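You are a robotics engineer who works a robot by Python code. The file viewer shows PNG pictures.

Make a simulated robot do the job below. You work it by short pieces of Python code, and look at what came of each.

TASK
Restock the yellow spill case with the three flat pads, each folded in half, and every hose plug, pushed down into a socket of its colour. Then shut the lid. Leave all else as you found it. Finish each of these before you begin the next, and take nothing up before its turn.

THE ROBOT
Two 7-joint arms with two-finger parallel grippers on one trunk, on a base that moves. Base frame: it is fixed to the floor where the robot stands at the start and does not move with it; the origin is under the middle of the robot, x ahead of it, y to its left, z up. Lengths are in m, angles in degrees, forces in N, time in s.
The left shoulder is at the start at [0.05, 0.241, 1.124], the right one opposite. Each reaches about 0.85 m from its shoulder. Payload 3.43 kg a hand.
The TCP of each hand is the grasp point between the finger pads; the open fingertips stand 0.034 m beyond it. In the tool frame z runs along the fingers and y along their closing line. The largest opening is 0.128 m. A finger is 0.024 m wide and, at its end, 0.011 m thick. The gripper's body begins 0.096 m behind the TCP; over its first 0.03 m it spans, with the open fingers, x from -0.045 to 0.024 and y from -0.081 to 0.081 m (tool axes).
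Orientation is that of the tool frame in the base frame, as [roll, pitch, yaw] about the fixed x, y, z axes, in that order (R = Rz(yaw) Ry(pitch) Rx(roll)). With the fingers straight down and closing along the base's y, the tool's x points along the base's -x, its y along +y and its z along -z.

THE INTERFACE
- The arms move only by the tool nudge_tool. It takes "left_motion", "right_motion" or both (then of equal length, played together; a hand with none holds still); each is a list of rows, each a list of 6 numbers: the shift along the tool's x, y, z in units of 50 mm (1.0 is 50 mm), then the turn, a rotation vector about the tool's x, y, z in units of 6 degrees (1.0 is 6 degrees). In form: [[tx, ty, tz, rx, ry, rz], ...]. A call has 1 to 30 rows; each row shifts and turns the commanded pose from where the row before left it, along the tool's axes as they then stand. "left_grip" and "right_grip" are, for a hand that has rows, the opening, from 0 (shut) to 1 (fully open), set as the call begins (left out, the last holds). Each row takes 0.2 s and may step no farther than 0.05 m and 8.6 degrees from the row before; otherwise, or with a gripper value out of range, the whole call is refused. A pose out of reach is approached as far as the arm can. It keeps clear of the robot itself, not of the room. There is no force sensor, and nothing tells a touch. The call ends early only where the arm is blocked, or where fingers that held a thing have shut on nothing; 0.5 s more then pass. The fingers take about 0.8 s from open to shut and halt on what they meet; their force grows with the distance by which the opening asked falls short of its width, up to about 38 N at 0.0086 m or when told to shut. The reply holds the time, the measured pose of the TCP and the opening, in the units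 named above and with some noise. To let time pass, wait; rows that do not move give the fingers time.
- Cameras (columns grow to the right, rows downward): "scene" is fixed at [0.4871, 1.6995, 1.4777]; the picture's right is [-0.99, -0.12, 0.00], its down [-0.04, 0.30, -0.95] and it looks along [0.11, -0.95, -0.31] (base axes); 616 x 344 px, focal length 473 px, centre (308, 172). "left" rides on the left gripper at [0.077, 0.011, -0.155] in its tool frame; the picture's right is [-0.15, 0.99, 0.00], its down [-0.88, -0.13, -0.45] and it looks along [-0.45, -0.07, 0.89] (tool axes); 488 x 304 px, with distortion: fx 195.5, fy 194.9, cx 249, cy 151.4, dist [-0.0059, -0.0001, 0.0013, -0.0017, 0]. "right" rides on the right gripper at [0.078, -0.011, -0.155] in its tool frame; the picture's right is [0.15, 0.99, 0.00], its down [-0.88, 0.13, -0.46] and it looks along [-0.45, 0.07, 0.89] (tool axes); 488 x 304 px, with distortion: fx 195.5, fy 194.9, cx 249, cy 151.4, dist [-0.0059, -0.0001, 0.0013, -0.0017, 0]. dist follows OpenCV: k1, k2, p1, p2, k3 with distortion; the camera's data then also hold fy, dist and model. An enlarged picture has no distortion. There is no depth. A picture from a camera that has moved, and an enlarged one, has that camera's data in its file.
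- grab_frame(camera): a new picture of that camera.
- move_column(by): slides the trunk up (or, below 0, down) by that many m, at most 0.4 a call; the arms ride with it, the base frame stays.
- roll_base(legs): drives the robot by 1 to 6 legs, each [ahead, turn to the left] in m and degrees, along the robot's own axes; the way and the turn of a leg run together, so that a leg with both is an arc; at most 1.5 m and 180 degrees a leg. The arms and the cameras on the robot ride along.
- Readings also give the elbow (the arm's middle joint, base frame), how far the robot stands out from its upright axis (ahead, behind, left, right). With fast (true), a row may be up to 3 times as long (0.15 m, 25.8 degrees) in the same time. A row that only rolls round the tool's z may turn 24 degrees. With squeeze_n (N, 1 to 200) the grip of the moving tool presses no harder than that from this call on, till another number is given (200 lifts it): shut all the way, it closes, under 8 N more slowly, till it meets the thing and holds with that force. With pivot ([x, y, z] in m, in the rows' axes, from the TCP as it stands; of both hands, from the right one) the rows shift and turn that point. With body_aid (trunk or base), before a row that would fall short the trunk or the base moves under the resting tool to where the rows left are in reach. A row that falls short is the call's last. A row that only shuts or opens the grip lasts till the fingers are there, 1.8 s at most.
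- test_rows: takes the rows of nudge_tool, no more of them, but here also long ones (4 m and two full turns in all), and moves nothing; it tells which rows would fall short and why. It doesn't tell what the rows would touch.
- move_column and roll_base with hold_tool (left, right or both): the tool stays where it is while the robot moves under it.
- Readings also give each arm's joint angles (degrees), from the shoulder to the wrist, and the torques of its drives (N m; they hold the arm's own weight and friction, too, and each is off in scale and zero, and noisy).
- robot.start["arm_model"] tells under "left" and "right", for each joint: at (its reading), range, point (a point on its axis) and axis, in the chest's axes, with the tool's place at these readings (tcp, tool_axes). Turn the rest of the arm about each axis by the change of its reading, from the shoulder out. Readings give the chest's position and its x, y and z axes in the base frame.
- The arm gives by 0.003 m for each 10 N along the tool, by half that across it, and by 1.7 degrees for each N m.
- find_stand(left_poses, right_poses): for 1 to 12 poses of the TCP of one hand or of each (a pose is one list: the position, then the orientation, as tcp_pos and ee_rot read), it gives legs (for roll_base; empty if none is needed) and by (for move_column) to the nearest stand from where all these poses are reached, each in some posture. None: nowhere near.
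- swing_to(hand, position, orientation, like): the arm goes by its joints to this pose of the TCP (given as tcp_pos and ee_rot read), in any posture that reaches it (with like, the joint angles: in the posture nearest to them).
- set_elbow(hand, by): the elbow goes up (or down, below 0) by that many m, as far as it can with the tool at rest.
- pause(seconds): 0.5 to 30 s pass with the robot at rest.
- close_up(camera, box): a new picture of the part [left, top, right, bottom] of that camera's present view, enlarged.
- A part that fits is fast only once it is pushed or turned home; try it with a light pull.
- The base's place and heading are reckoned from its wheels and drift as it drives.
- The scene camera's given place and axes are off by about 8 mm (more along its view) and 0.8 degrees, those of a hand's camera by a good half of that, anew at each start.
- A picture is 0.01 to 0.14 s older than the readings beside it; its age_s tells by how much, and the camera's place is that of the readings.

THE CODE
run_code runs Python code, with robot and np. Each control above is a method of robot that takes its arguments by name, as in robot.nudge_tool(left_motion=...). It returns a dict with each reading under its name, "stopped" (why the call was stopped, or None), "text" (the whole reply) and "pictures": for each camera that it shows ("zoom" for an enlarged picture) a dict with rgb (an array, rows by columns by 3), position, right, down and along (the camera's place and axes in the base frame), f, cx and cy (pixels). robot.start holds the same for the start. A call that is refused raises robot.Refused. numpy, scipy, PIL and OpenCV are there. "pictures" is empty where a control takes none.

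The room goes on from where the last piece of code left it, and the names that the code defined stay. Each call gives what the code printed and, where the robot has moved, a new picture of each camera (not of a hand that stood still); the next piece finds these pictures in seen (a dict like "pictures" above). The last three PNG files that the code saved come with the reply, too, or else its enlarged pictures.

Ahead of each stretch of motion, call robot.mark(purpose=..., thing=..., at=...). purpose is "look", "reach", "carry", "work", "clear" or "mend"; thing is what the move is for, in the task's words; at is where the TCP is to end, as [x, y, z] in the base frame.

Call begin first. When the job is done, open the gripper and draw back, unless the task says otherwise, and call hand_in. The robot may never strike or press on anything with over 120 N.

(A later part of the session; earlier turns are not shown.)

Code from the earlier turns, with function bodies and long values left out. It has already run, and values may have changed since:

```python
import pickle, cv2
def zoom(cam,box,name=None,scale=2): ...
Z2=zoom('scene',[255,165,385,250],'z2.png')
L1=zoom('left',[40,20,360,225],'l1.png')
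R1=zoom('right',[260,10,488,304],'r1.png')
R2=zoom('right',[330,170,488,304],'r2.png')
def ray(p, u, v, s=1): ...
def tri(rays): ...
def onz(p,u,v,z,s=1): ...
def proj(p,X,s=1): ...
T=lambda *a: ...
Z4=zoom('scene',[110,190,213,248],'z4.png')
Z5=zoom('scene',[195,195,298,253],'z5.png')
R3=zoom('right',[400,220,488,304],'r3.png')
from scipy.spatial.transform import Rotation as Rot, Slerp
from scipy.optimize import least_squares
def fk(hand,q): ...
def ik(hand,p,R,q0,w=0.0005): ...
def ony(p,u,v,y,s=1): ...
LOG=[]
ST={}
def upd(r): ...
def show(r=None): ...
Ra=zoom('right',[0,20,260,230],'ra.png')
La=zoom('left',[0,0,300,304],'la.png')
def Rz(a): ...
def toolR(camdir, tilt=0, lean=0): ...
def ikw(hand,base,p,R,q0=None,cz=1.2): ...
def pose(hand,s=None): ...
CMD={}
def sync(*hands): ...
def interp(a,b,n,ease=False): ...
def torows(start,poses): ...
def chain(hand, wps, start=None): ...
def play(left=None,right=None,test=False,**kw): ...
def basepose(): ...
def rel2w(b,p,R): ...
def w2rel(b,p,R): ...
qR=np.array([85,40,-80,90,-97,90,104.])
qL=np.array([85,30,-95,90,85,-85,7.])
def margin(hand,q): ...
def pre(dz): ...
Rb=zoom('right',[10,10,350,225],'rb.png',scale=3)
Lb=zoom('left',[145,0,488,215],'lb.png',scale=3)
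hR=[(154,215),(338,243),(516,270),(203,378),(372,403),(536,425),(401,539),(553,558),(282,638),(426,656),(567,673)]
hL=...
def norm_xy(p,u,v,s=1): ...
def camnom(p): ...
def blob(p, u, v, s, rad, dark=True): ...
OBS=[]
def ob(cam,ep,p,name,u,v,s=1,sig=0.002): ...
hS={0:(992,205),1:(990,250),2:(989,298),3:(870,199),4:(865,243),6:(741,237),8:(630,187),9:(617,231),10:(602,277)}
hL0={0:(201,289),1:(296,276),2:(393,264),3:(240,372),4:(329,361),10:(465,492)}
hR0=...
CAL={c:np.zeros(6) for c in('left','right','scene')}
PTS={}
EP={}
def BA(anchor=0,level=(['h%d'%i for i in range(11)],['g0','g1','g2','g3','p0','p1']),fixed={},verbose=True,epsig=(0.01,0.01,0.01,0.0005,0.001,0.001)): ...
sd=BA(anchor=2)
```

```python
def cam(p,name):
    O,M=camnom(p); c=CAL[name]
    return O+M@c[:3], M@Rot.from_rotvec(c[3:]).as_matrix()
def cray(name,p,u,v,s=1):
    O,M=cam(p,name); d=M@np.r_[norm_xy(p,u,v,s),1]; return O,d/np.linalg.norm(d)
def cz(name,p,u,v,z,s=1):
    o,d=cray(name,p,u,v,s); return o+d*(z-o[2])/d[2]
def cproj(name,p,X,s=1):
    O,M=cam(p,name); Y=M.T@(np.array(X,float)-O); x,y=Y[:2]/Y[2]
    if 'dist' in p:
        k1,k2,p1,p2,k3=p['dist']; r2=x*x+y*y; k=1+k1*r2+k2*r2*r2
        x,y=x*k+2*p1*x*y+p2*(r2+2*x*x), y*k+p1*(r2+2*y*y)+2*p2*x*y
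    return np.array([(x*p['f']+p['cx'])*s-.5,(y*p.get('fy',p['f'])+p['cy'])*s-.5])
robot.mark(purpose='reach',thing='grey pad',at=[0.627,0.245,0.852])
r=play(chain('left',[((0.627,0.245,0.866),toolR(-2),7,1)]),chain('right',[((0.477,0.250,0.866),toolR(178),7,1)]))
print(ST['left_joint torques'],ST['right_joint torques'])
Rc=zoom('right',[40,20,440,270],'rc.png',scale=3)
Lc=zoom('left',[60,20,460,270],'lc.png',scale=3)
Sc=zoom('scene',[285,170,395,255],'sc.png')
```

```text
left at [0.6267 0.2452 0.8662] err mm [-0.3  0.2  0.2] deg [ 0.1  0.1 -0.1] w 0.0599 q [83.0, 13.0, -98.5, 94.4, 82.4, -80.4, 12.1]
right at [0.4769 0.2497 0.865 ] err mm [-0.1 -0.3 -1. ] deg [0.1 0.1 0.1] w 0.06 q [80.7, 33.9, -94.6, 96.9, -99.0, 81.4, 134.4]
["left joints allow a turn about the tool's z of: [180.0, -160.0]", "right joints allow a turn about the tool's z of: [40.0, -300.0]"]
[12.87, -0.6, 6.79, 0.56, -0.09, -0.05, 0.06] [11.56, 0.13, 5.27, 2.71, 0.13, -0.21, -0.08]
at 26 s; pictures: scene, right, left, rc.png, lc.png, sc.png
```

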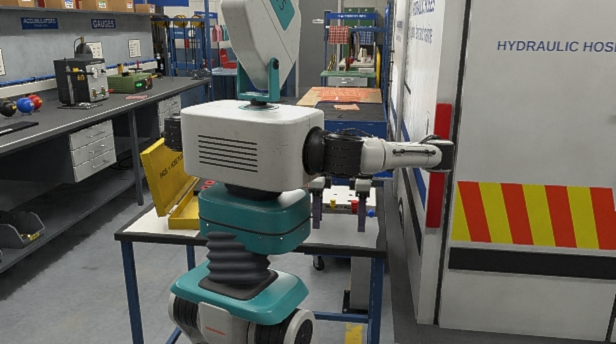

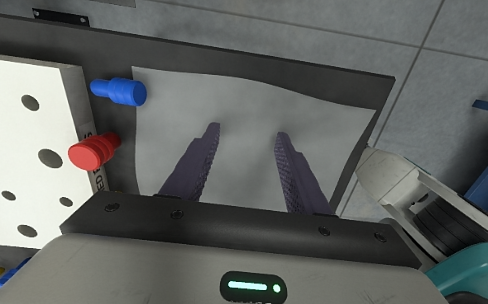

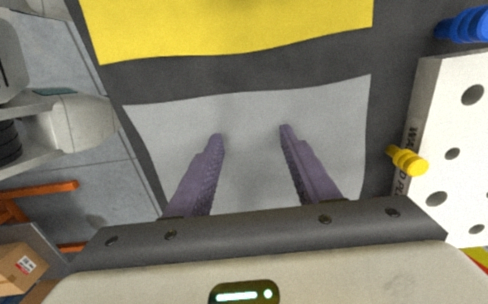

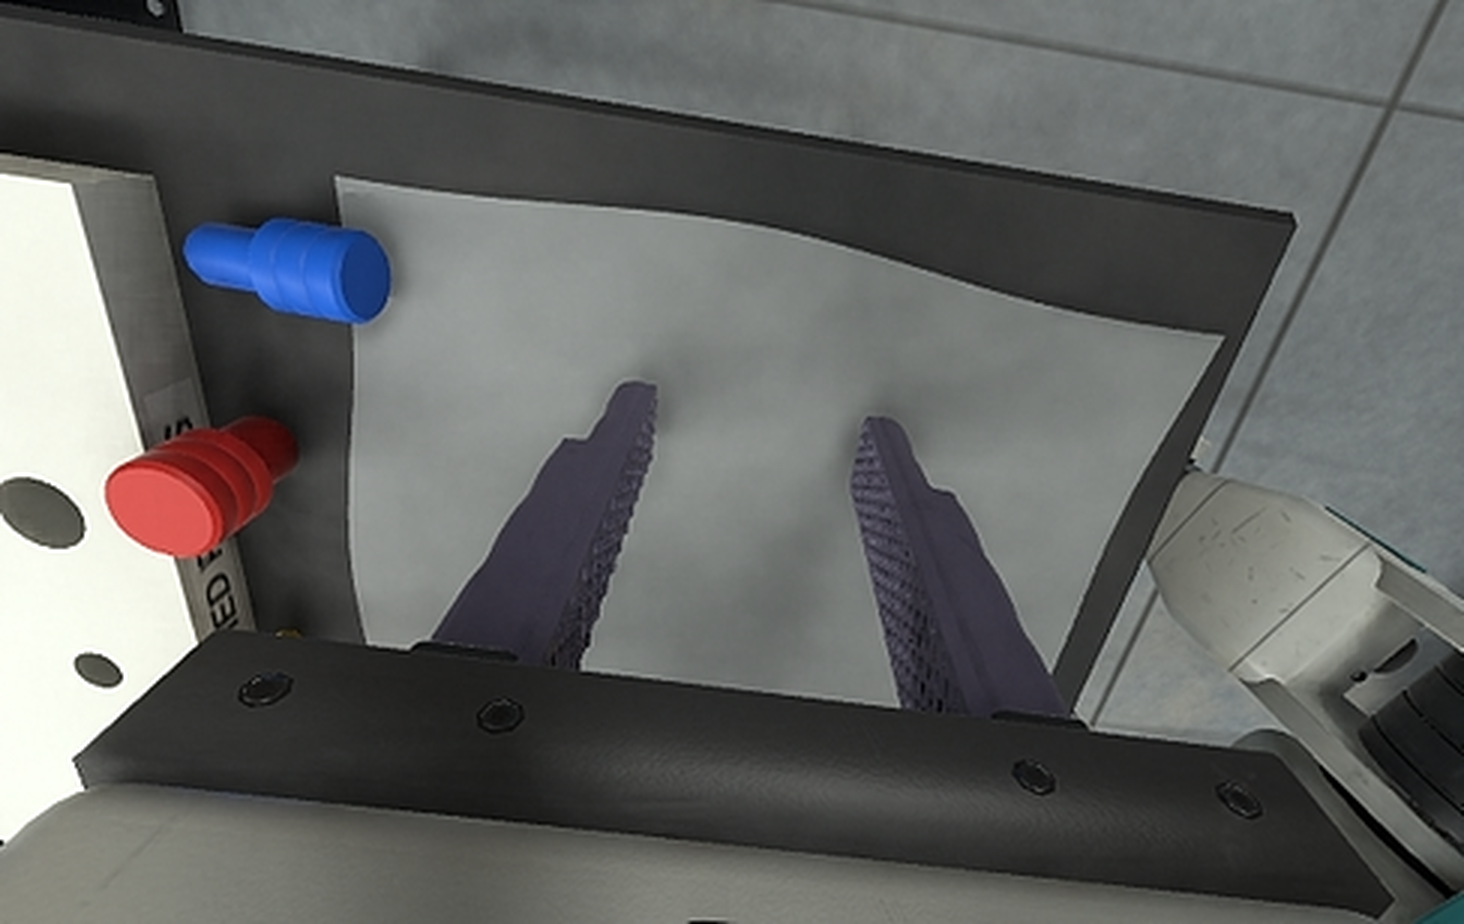

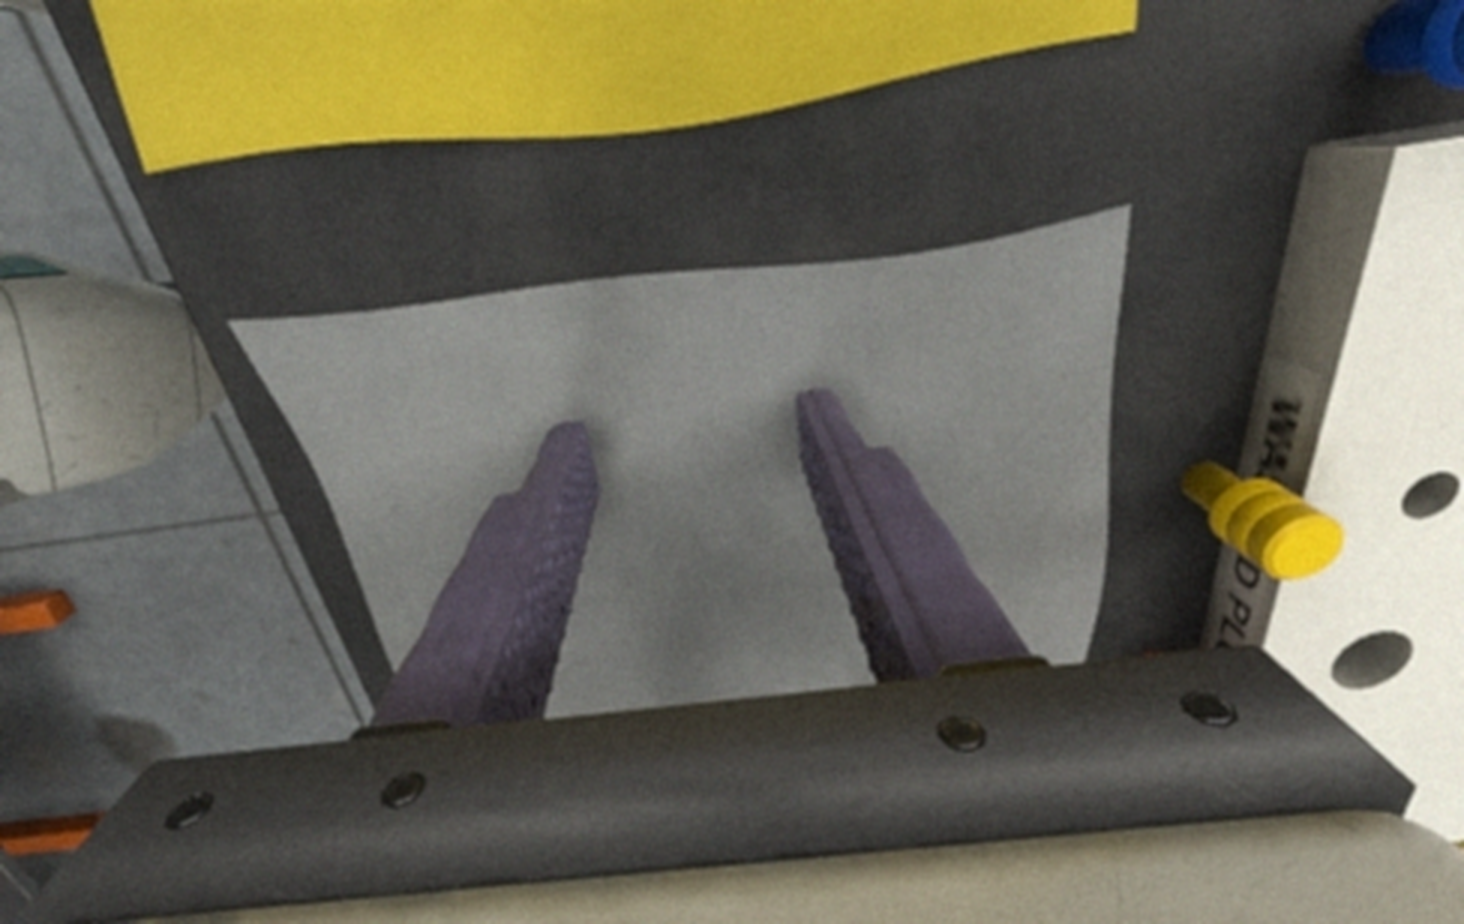

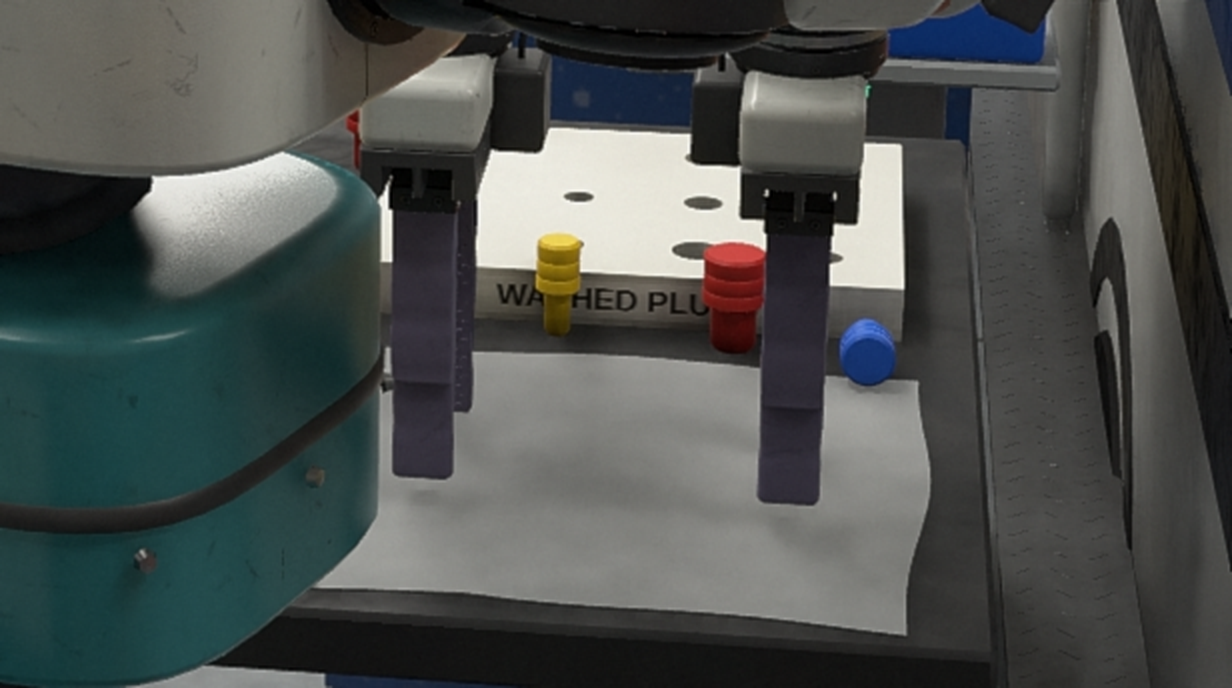

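```python
for nm,c,p,u_,v_ in [('g0','right',Rc,335,176),('g1','right',Rc,1225,336),('rt','right',Rc,160,506),('g2','left',Lc,228,321),('g3','left',Lc,1131,204),('p0','left',Lc,1137,31),('p1','left',Lc,147,174),('yt','left',Lc,1302,545)]:
    ob(c,2,p,nm,u_,v_,3,sig=0.003)
ob('right',2,Rc,'h5',*blob(Rc,40,512,3,22),sig=0.0015); ob('right',2,Rc,'h7',*blob(Rc,98,669,3,14),sig=0.001)
ob('left',2,Lc,'h7',*blob(Lc,1430,495,3,14),sig=0.001); ob('left',2,Lc,'h5',*blob(Lc,1372,660,3,18),sig=0.001)
FIX={}
pl_,Rl_=pose('left'); pr_,Rr_=pose('right')
FIX['fl']=pl_+Rl_@np.array([0,-0.040,0.034]); FIX['fr']=pr_+Rr_@np.array([0,0.040,0.034]); print(FIX)
ob('scene',0,Sc,'fl',422.5,477,2,sig=0.0007); ob('scene',0,Sc,'fr',789,503,2,sig=0.0007)
sd=BA(anchor=2,fixed=FIX)
for n in ('g0','g1','g2','g3','p0','p1','h5','rt','yt','y4'): print(n,PTS[n],sd[n])
zp=PTS['g0'][2]
print([cz('right',Rc,u_,v_,zp,3) for u_,v_ in [(352,360),(349,520),(1160,440),(1110,550)]])
print([cz('left',Lc,u_,v_,zp,3) for u_,v_ in [(1114,380),(1110,500),(300,440),(340,550)]])
```

```text
{'fl': array([0.6281, 0.2852, 0.8323]), 'fr': array([0.4782, 0.2897, 0.8311])}
rms 0.4602248822344787 worst [('right', 0, 'y4', np.float64(1.3)), ('left', 2, 'rt', np.float64(1.3)), ('scene', 0, 'rt', np.float64(1.3)), ('right', 2, 'yt', np.float64(1.0)), ('right', 2, 'rt', np.float64(0.9))]
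left [-2.4 -1.8 -2.7] [ 0.46 -0.1  -0.31] sd [0.7 0.8 1. ] [0.06 0.07 0.12]
right [ 3.1 -1.4 -5.3] [ 0.08 -0.22 -0.38] sd [0.7 0.8 1. ] [0.06 0.08 0.11]
scene [-2.  -1.3 -7.2] [ 0.32  0.37 -0.33] sd [4.7 3.5 4.1] [0.12 0.14 0.13]
epoch 0 [-0.0031 -0.0071  0.0116  0.0002  0.      0.0001]
epoch 1 [-0.0042  0.0032  0.0033 -0.     -0.      0.0001]
g0 [0.4211 0.1316 0.8207] [0.0009 0.0008 0.001 ]
g1 [0.4339 0.3824 0.8208] [0.0005 0.0007 0.001 ]
g2 [0.6832 0.3723 0.8208] [0.0006 0.0008 0.001 ]
g3 [0.67   0.1207 0.8207] [0.0009 0.0008 0.001 ]
p0 [0.71   0.1233 0.8208] [0.0009 0.0008 0.001 ]
p1 [0.7233 0.3754 0.8208] [0.0006 0.0008 0.001 ]
h5 [0.5209 0.045  0.8446] [0.001  0.0006 0.001 ]
rt [0.5025 0.0969 0.8626] [0.001  0.001  0.0014]
yt [0.5832 0.0914 0.8624] [0.0011 0.0009 0.0013]
y4 [0.7669 0.2111 0.8652] [0.0009 0.0009 0.0013]
[array([0.4717, 0.1289, 0.8207]), array([0.5278, 0.1201, 0.8207]), array([0.4679, 0.3762, 0.8207]), array([0.5087, 0.3745, 0.8207])]
[array([0.6207, 0.1207, 0.8207]), array([0.5794, 0.1184, 0.8207]), array([0.6449, 0.3674, 0.8207]), array([0.6047, 0.371 , 0.8207])]
at 26 s; pictures: none, as the robot has not moved
```

```python
r=play(chain('left',[((0.627,0.2445,0.850),None,3,1)]),chain('right',[((0.477,0.252,0.851),None,3,1)]))
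print(ST['left_joint torques'],ST['right_joint torques'],ST['chest position'])
def jac(hand,s=None):
    s=s or ST; q=np.array(s[hand+'_joint angles']); J=np.zeros((3,7))
    for i in range(7):
        d=np.zeros(7); d[i]=0.01; J[:,i]=(fk(hand,q+d)[0]-fk(hand,q-d)[0])/np.radians(0.02)
    return np.array(s['chest axes']).T@J
def force(hand,ref,s=None):
    s=s or ST; dt=np.array(s[hand+'_joint torques'])-np.array(ref[hand+'_joint torques'])
    return -np.linalg.lstsq(jac(hand,s).T,dt,rcond=None)[0]
for h in CMD: print(h,'force on hand',force(h,LOG[-2]).round(1))
Sd=zoom('scene',[295,190,385,250],'sd.png')
```

```text
left at [0.6267 0.245  0.8553] err mm [-0.3  0.5  5.3] deg [-0.1  0.2  0. ] w 0.0599 q [81.7, 12.7, -99.2, 93.6, 81.0, -79.5, 11.9]
right at [0.477  0.2512 0.8553] err mm [ 0.  -0.8  4.3] deg [-0.2  0.1  0.1] w 0.0599 q [79.6, 33.9, -95.1, 96.7, -100.1, 80.3, 134.4]
["left joints allow a turn about the tool's z of: [180.0, -160.0]", "right joints allow a turn about the tool's z of: [40.0, -300.0]"]
[8.66, -1.72, 4.24, -0.34, -0.35, 0.45, -0.04] [7.69, -0.79, 2.9, 2.26, 0.33, -0.23, -0.15] [0.7779, 0.629, 1.1949]
left force on hand [ 4.4 -0.  12.8]
right force on hand [-1.6  1.   9.5]
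at 27 s; pictures: scene, right, left, sd.png
```

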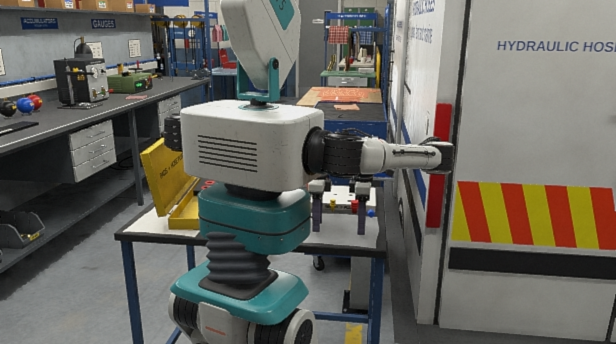

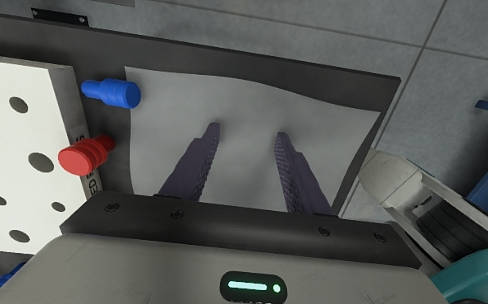

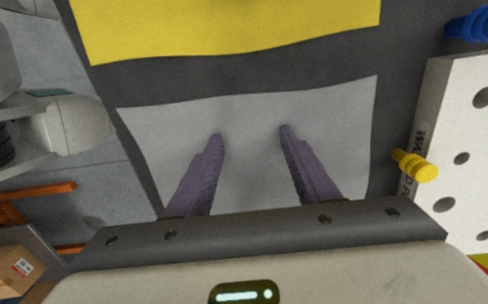

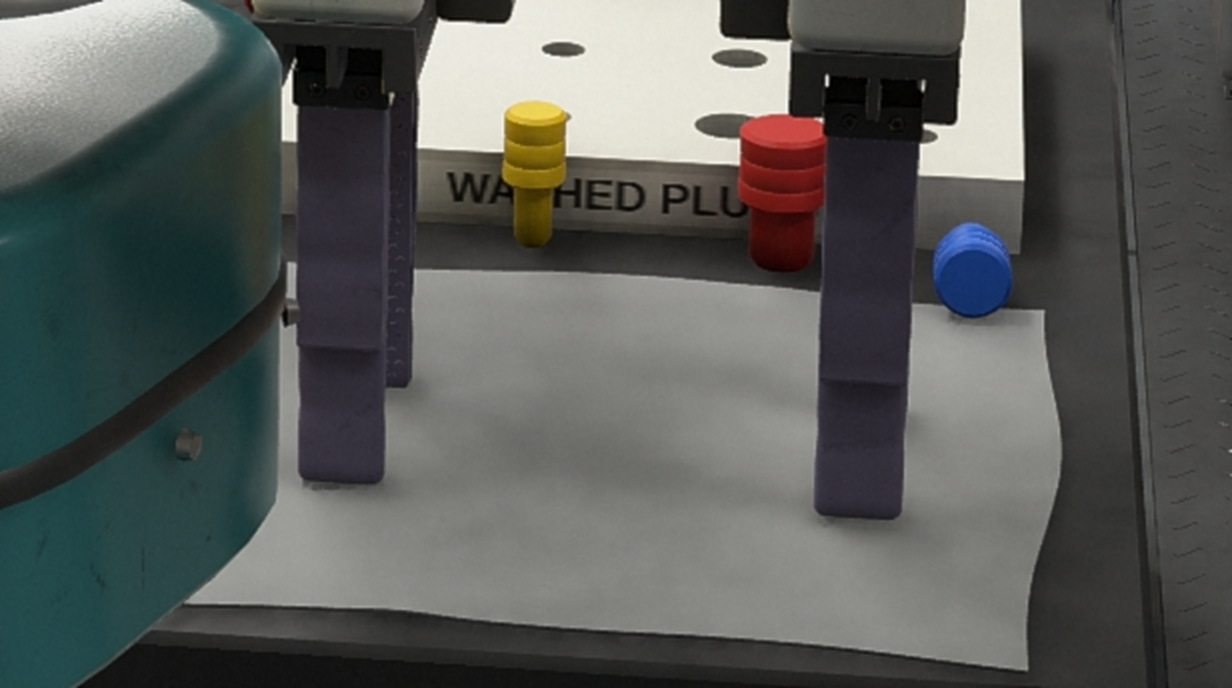

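```python
robot.mark(purpose='work',thing='grey pad (fold)',at=[0.627,0.2445,0.853])
r=play(chain('left',[((0.627,0.2445,0.852),None,5)]),chain('right',[((0.477,0.252,0.852),None,5)]),left_grip=0,right_grip=0)
Sd=zoom('scene',[295,190,385,250],'sd.png')
Rd=zoom('right',[40,20,440,270],'rd.png',scale=2)
Ld=zoom('left',[60,20,460,270],'ld.png',scale=2)
```

```text
left at [0.6254 0.2477 0.8554] err mm [-1.6  3.2  3.4] deg [ 0.4 -0.  -0.3] w 0.006 q [81.6, 12.5, -98.9, 93.4, 81.5, -79.8, 11.6]
right at [0.4774 0.2526 0.8553] err mm [0.4 0.6 3.3] deg [-0.2  0.   0.4] w 0.004 q [79.6, 34.1, -95.0, 97.1, -100.1, 80.3, 134.3]
["left joints allow a turn about the tool's z of: [180.0, -160.0]", "right joints allow a turn about the tool's z of: [40.0, -300.0]"]
at 33 s; pictures: scene, right, left, sd.png, rd.png, ld.png
```

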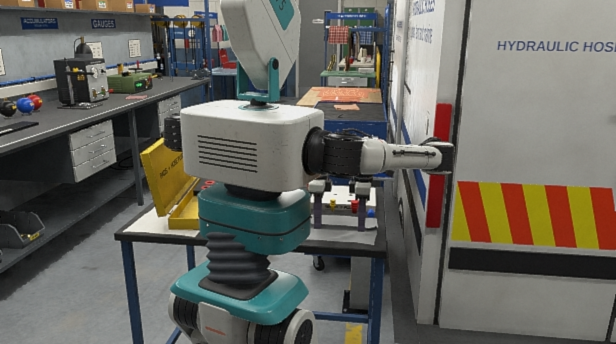

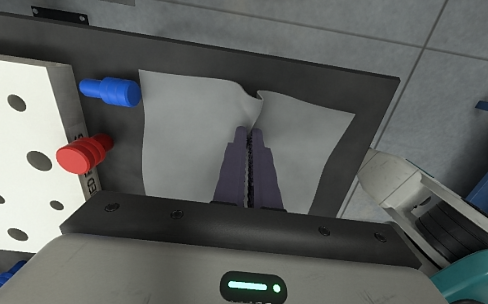

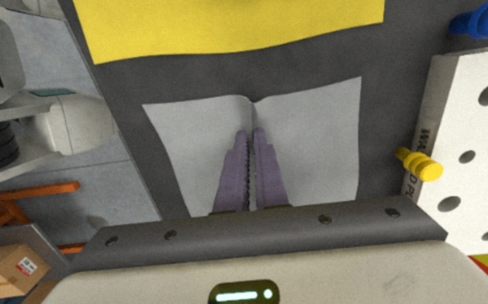

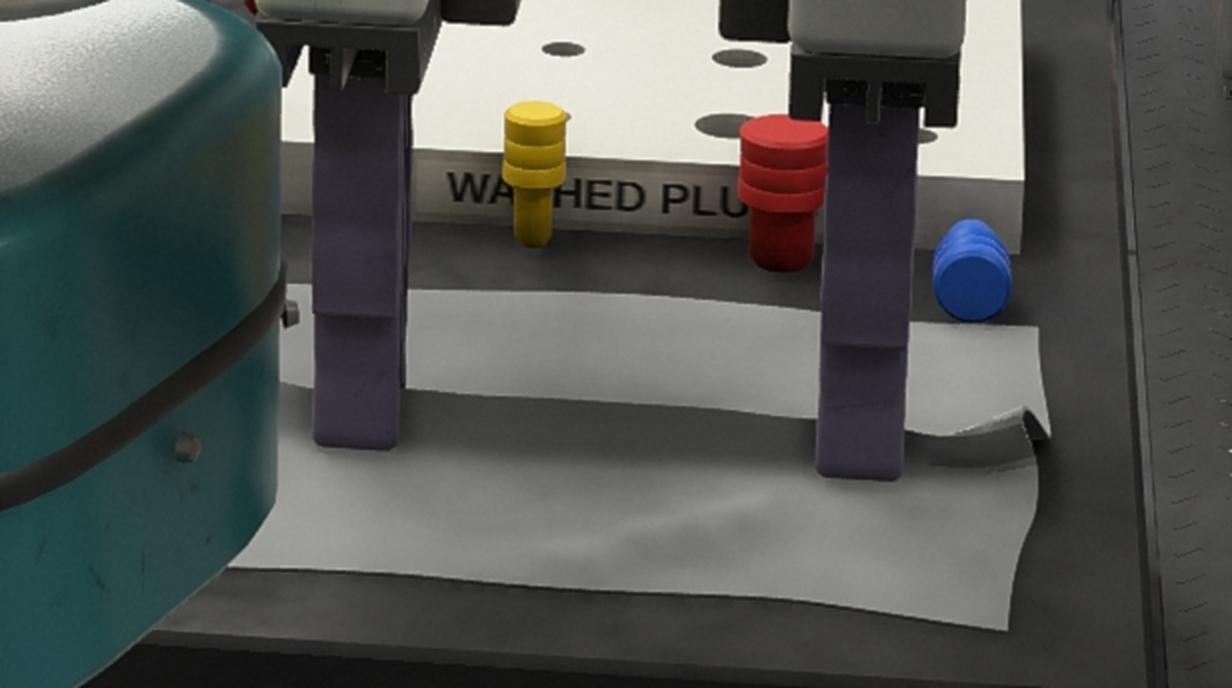

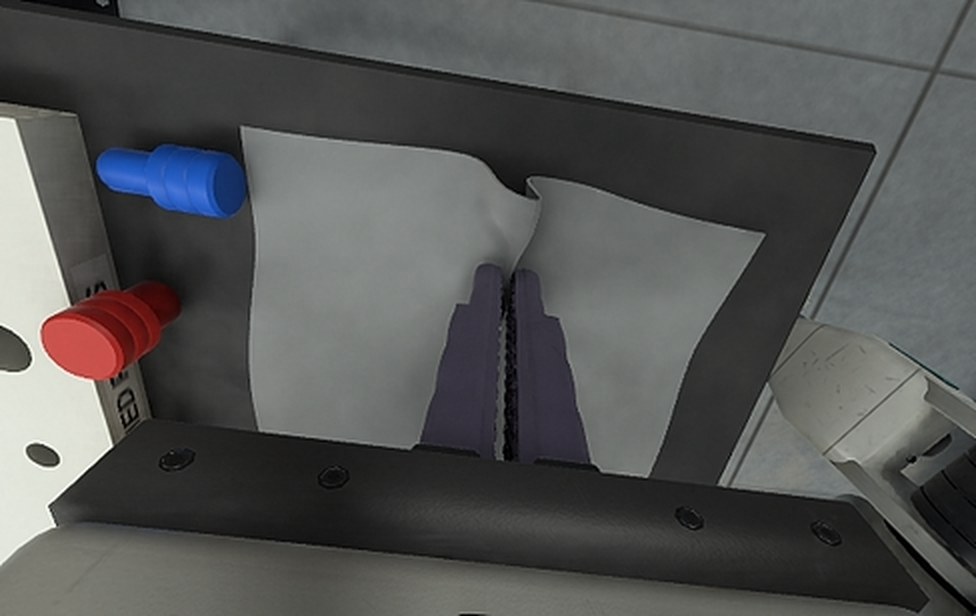

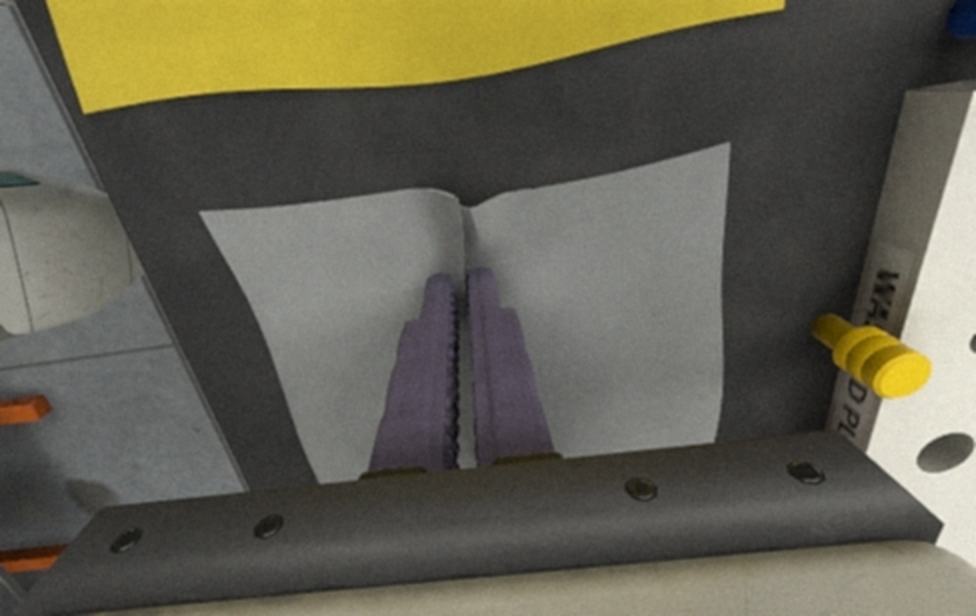

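```python
print('R corners',cz('right',Rd,241,127,zp,2),cz('right',Rd,766,234,zp,2),'edges',cz('right',Rd,254,260,zp,2),cz('right',Rd,705,330,zp,2))
print('L corners',cz('left',Ld,730,143,zp,2),cz('left',Ld,200,212,zp,2),'edges',cz('left',Ld,722,280,zp,2),cz('left',Ld,250,310,zp,2))
robot.mark(purpose='work',thing='grey pad (fold)',at=[0.627,0.245,1.01])
r=play(chain('left',[((0.627,0.245,1.01),None,10,1)]),chain('right',[((0.477,0.252,1.01),None,10,1)]))
Se=zoom('scene',[285,170,395,255],'se.png')
```

```text
R corners [0.4235 0.1453 0.8207] [0.4388 0.3589 0.8207] edges [0.4776 0.1438 0.8207] [0.4859 0.3479 0.8207]
L corners [0.6695 0.1381 0.8207] [0.6811 0.3479 0.8207] edges [0.6131 0.1374 0.8207] [0.6356 0.3443 0.8207]
left at [0.6268 0.2452 1.0098] err mm [-0.2  0.2 -0.2] deg [ 0.2 -0.2 -0.1] w 0.0022 q [95.1, 13.6, -87.0, 96.1, 95.6, -93.7, 12.2]
right at [0.4771 0.2517 1.0102] err mm [ 0.1 -0.3  0.2] deg [ 0.2 -0.  -0.1] w 0.0022 q [94.0, 34.9, -86.3, 99.2, -85.6, 95.5, 135.3]
["left joints allow a turn about the tool's z of: [180.0, -160.0]", "right joints allow a turn about the tool's z of: [40.0, -300.0]"]
at 36 s; pictures: scene, right, left, se.png
```

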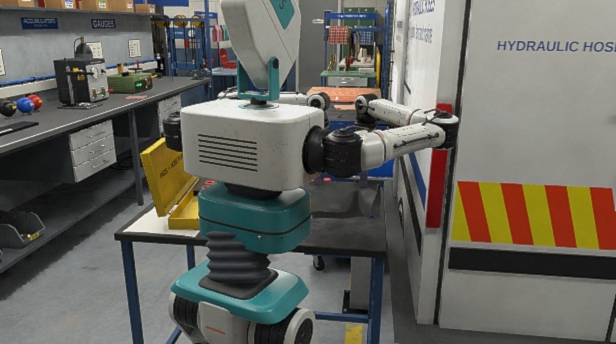

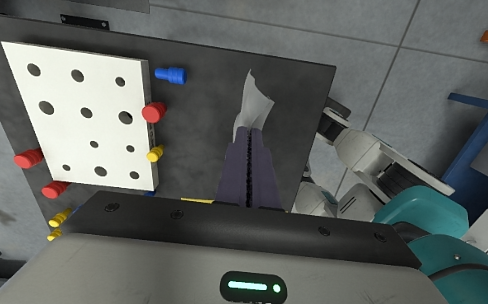

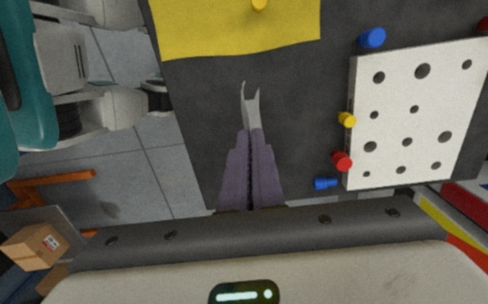

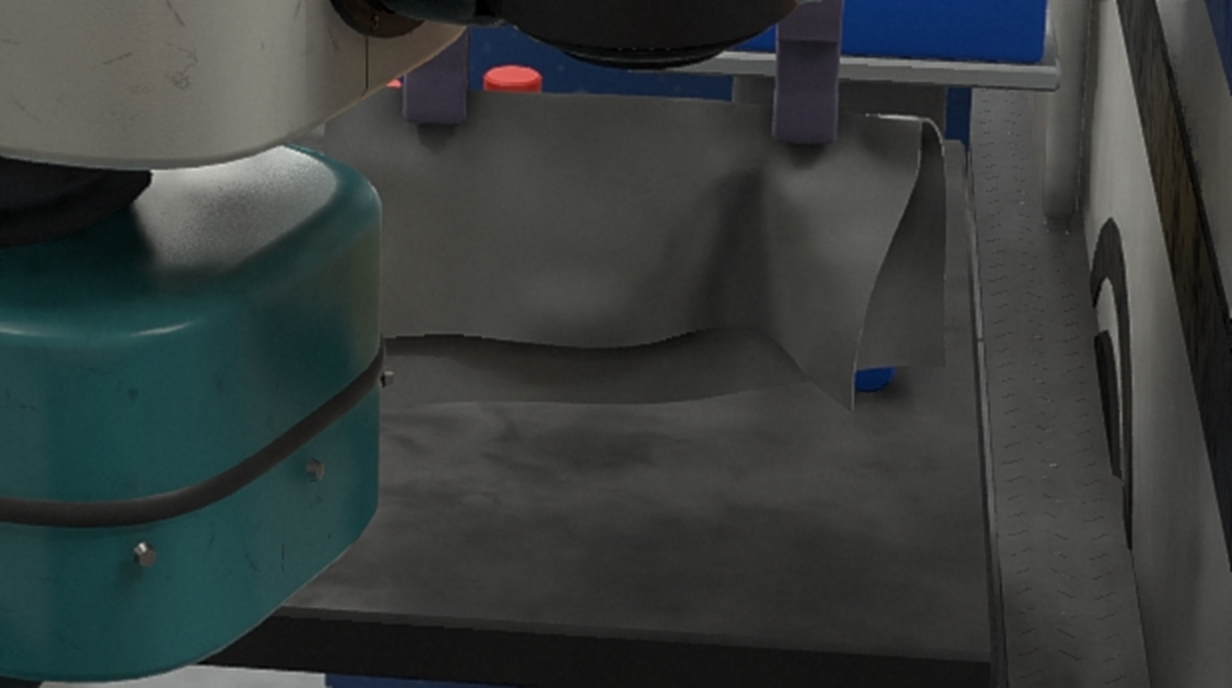

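```python
Re=zoom('right',[190,55,320,150],'re.png',scale=2)
Le=zoom('left',[190,65,320,160],'le.png',scale=2)
def cy_(name,p,u,v,y,s=1):
    o,d=cray(name,p,u,v,s); return o+d*(y-o[1])/d[1]
C0=np.array([0.8,0.2,0.83])
def ep2anchor(X,e):
    E=EP[e]; return Rot.from_rotvec(E[[4,5,2]]).inv().apply(np.array(X)-E[[0,1,3]]-C0)+C0
for nm,u_,v_ in [('ridge',600,95),('near edge',600,347),('near edge',450,335),('near edge',730,329),('far edge',600,403),('far edge',450,403),('far edge',800,382),('near corner',853,410),('far corner',944,367),('tip',806,143),('ridge end',925,119)]:
    print(nm,ep2anchor(cy_('scene',Se,u_,v_,0.24,2),0))
```

```text
ridge [0.5607 0.2498 0.9878]
near edge [0.5578 0.2499 0.8783]
near edge [0.6199 0.2492 0.8802]
near edge [0.5048 0.2505 0.8892]
far edge [0.5571 0.2499 0.8533]
far edge [0.6195 0.2492 0.8498]
far edge [0.4753 0.2508 0.8674]
near corner [0.4532 0.2511 0.8562]
far corner [0.4173 0.2515 0.8773]
tip [0.4773 0.2508 0.9713]
ridge end [0.4304 0.2514 0.9837]
at 38 s; pictures: re.png, le.png
```

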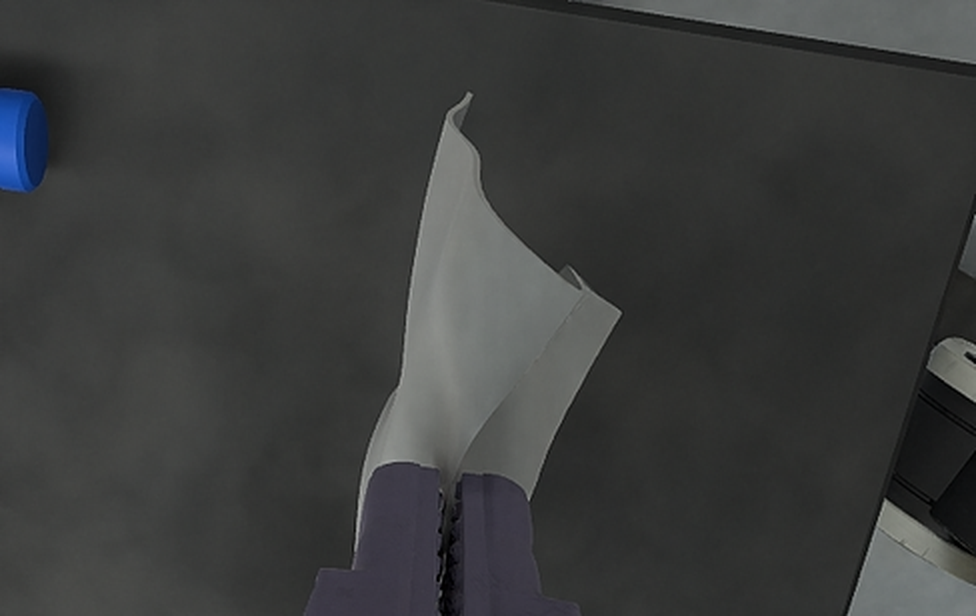

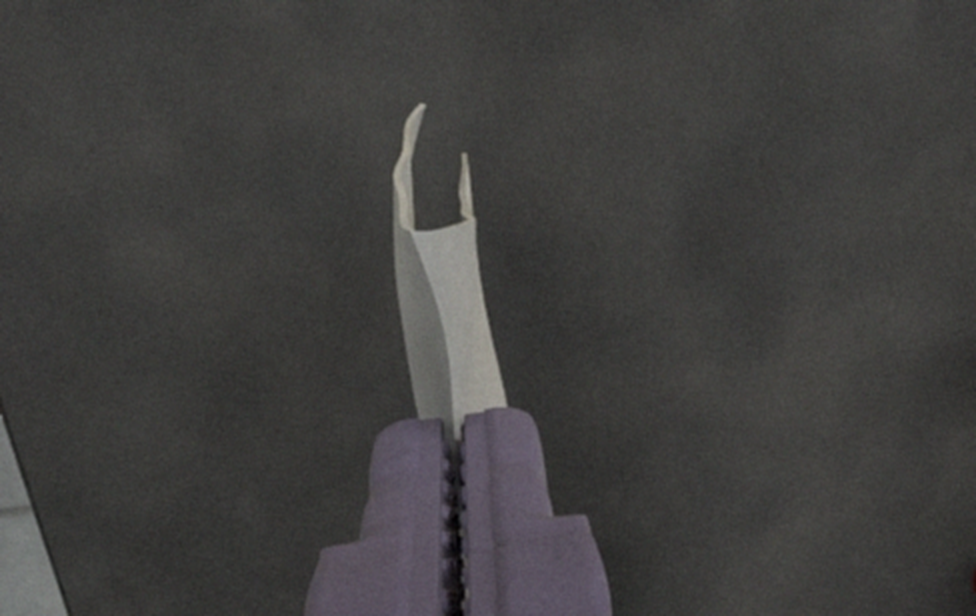

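```python
def Gpose(mid,ang,lean=0):
    return np.array(mid,float), Rz(ang)@Rot.from_euler('x',-lean,degrees=True).as_matrix()
def setpair():
    global PAIR,GC
    tl=CMD['left'][0]+CMD['left'][1][:,2]*0.034; tr=CMD['right'][0]+CMD['right'][1][:,2]*0.034
    d=tl-tr; GC=Gpose((tl+tr)/2,np.degrees(np.arctan2(d[1],d[0])))
    PAIR={h:(GC[1].T@(CMD[h][0]-GC[0]),GC[1].T@CMD[h][1]) for h in CMD}
def curG():
    R=CMD['left'][1]@PAIR['left'][1].T; return CMD['left'][0]-R@PAIR['left'][0],R
def pairrows(gs):
    return [[(g[0]+g[1]@PAIR[h][0],g[1]@PAIR[h][1]) for g in gs] for h in ('left','right')]
def ride(b0):
    b1=basepose()
    for h in CMD: CMD[h]=rel2w(b1,*w2rel(b0,*CMD[h]))
def drive(legs,**kw):
    b0=basepose(); r=upd(robot.roll_base(legs=legs,**kw)); ride(b0)
    d={h:pose(h)[0]-CMD[h][0] for h in CMD}; print('base',basepose(),'stopped',r['stopped'],d,[l for l in r['text'].split('\n') if 'cut' in l])
    sync(); return r
setpair(); print(GC)
CASE=dict(o=np.array([0.8977,0.3113,0.0]),ang=5.2,floor=0.825)
def cw(a,b,z):
    t=np.radians(CASE['ang']); return np.array([CASE['o'][0]+a*np.cos(t)+b*np.sin(t),CASE['o'][1]+a*np.sin(t)-b*np.cos(t),z])
def wc(X):
    t=np.radians(CASE['ang']); d=np.array(X)[:2]-CASE['o'][:2]; return np.array([d[0]*np.cos(t)+d[1]*np.sin(t),d[0]*np.sin(t)-d[1]*np.cos(t),X[2]])
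b=basepose(); H=-61
for g in [Gpose(cw(0.11,0.153,1.02),95.2,8),Gpose(cw(0.18,0.153,0.965),95.2,15),Gpose(cw(0.065,0.153,0.843),95.2,30)]:
    for hand,l,q0 in zip(('left','right'),pairrows([g]),(qL,qR)):
        q,e,pts=ikw(hand,(b[0],b[1],H),*l[0],q0,cz=1.195); print(hand,q.round(0),round(e,4),pts[3].round(2))
gt=rel2w(b,*w2rel((b[0],b[1],H),*Gpose(cw(0.11,0.153,1.02),95.2,8)))
gs=interp(GC,gt,12,True)
for i,g in enumerate(gs): g[0][2]=GC[0][2]+(1.02-GC[0][2])*min(1,(i+1)/4)
r=play(*pairrows(gs),test=True)
```

```text
(array([0.552 , 0.2485, 0.976 ]), array([[ 0.9989,  0.0466,  0.    ],
       [-0.0466,  0.9989,  0.    ],
       [ 0.    ,  0.    ,  1.    ]]))
left [ 102.   10.  -89.   87.   97. -100.   54.] 0.0 [1.19 0.45 1.26]
right [ 94.   9. -77.  56. -92.  96.  70.] 0.0 [0.71 0.18 1.22]
left [  97.   16.  -93.   90.   87. -100.   51.] 0.0 [1.21 0.47 1.23]
right [ 88.   2. -78.  47. -94.  84.  67.] 0.0 [0.75 0.2  1.19]
left [  82.  -14. -104.   71.   73. -103.   64.] 0.0 [1.07 0.4  1.15]
right [ 67.  36. -77.  83. -96.  59.  66.] 0.0 [0.56 0.17 1.1 ]
every row is in reach
at 38 s; pictures: scene
```

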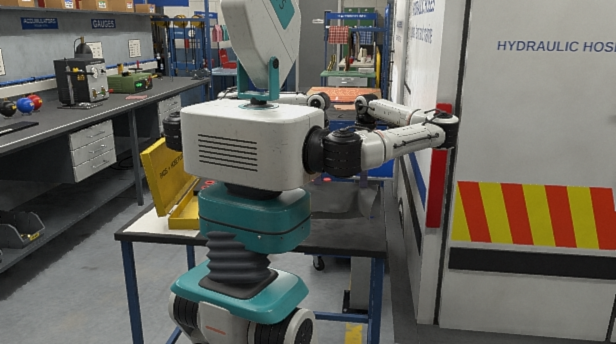

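```python
robot.mark(purpose='carry',thing='grey pad',at=[float(v) for v in cw(0.10,0.08,1.05)])
r=play(*pairrows(gs))
if not r['stopped']:
    r=drive([[0,H-basepose()[2]]])
show()
```

```text
left at [0.6271 0.2044 1.0534] err mm [-0.4  1.  -0.3] deg [-0.  -0.3 -0.1] w 0.0022 q [103.9, 9.5, -90.5, 86.2, 98.8, -99.3, 53.2]
right at [0.5212 0.0986 1.0537] err mm [0.6 0.6 0. ] deg [-0.1 -0.2 -0.2] w 0.0022 q [96.3, 10.0, -82.3, 56.3, -86.9, 93.1, 70.5]
["left joints allow a turn about the tool's z of: [220.0, -120.0]", "right joints allow a turn about the tool's z of: [100.0, -240.0]"]
base [  0.7801   0.6287 -61.2   ] stopped None {'left': array([-0.004 , -0.0021, -0.0002]), 'right': array([-0.0038, -0.0019, -0.0008])} []
t 43.8
stopped None
left_tcp_pos [1.008, 0.2415, 1.0535]
left_ee_rot [171.8, 0.0, 95.9]
left_width 0.002
right_tcp_pos [1.0212, 0.0921, 1.0529]
right_ee_rot [-171.8, 0.1, -84.2]
right_width 0.0022
robot x, y, heading [0.7801, 0.6287, -61.2]
left_joint angles [103.9, 9.5, -90.5, 86.1, 98.7, -99.3, 53.5]
right_joint angles [96.2, 10.0, -82.2, 56.1, -86.9, 93.0, 69.9]
at 44 s; pictures: scene, right, left
```

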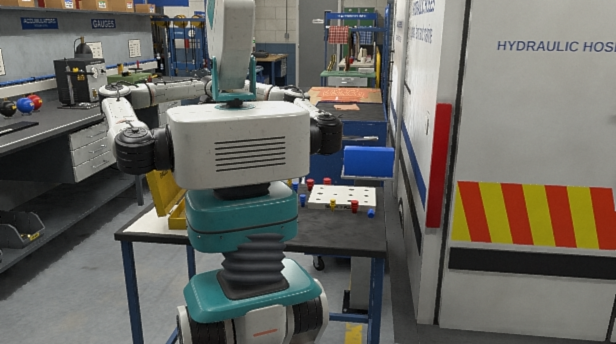

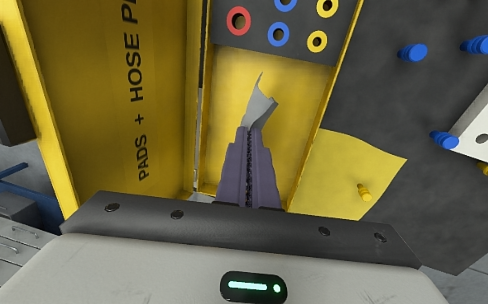

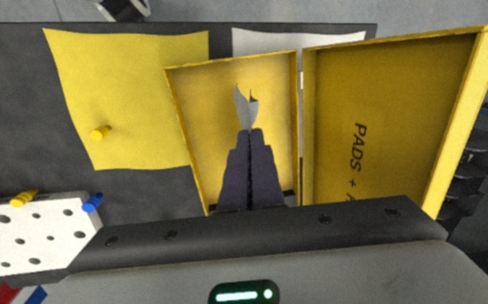

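```python
V3=dict(seen)
Rf=zoom('right',[160,0,480,215],'rf.png',scale=3)
Lf=zoom('left',[30,5,350,220],'lf.png',scale=3)
Lg=zoom('left',[225,5,488,240],'lg.png',scale=3)
```

```text
at 46 s; pictures: rf.png, lf.png, lg.png
```

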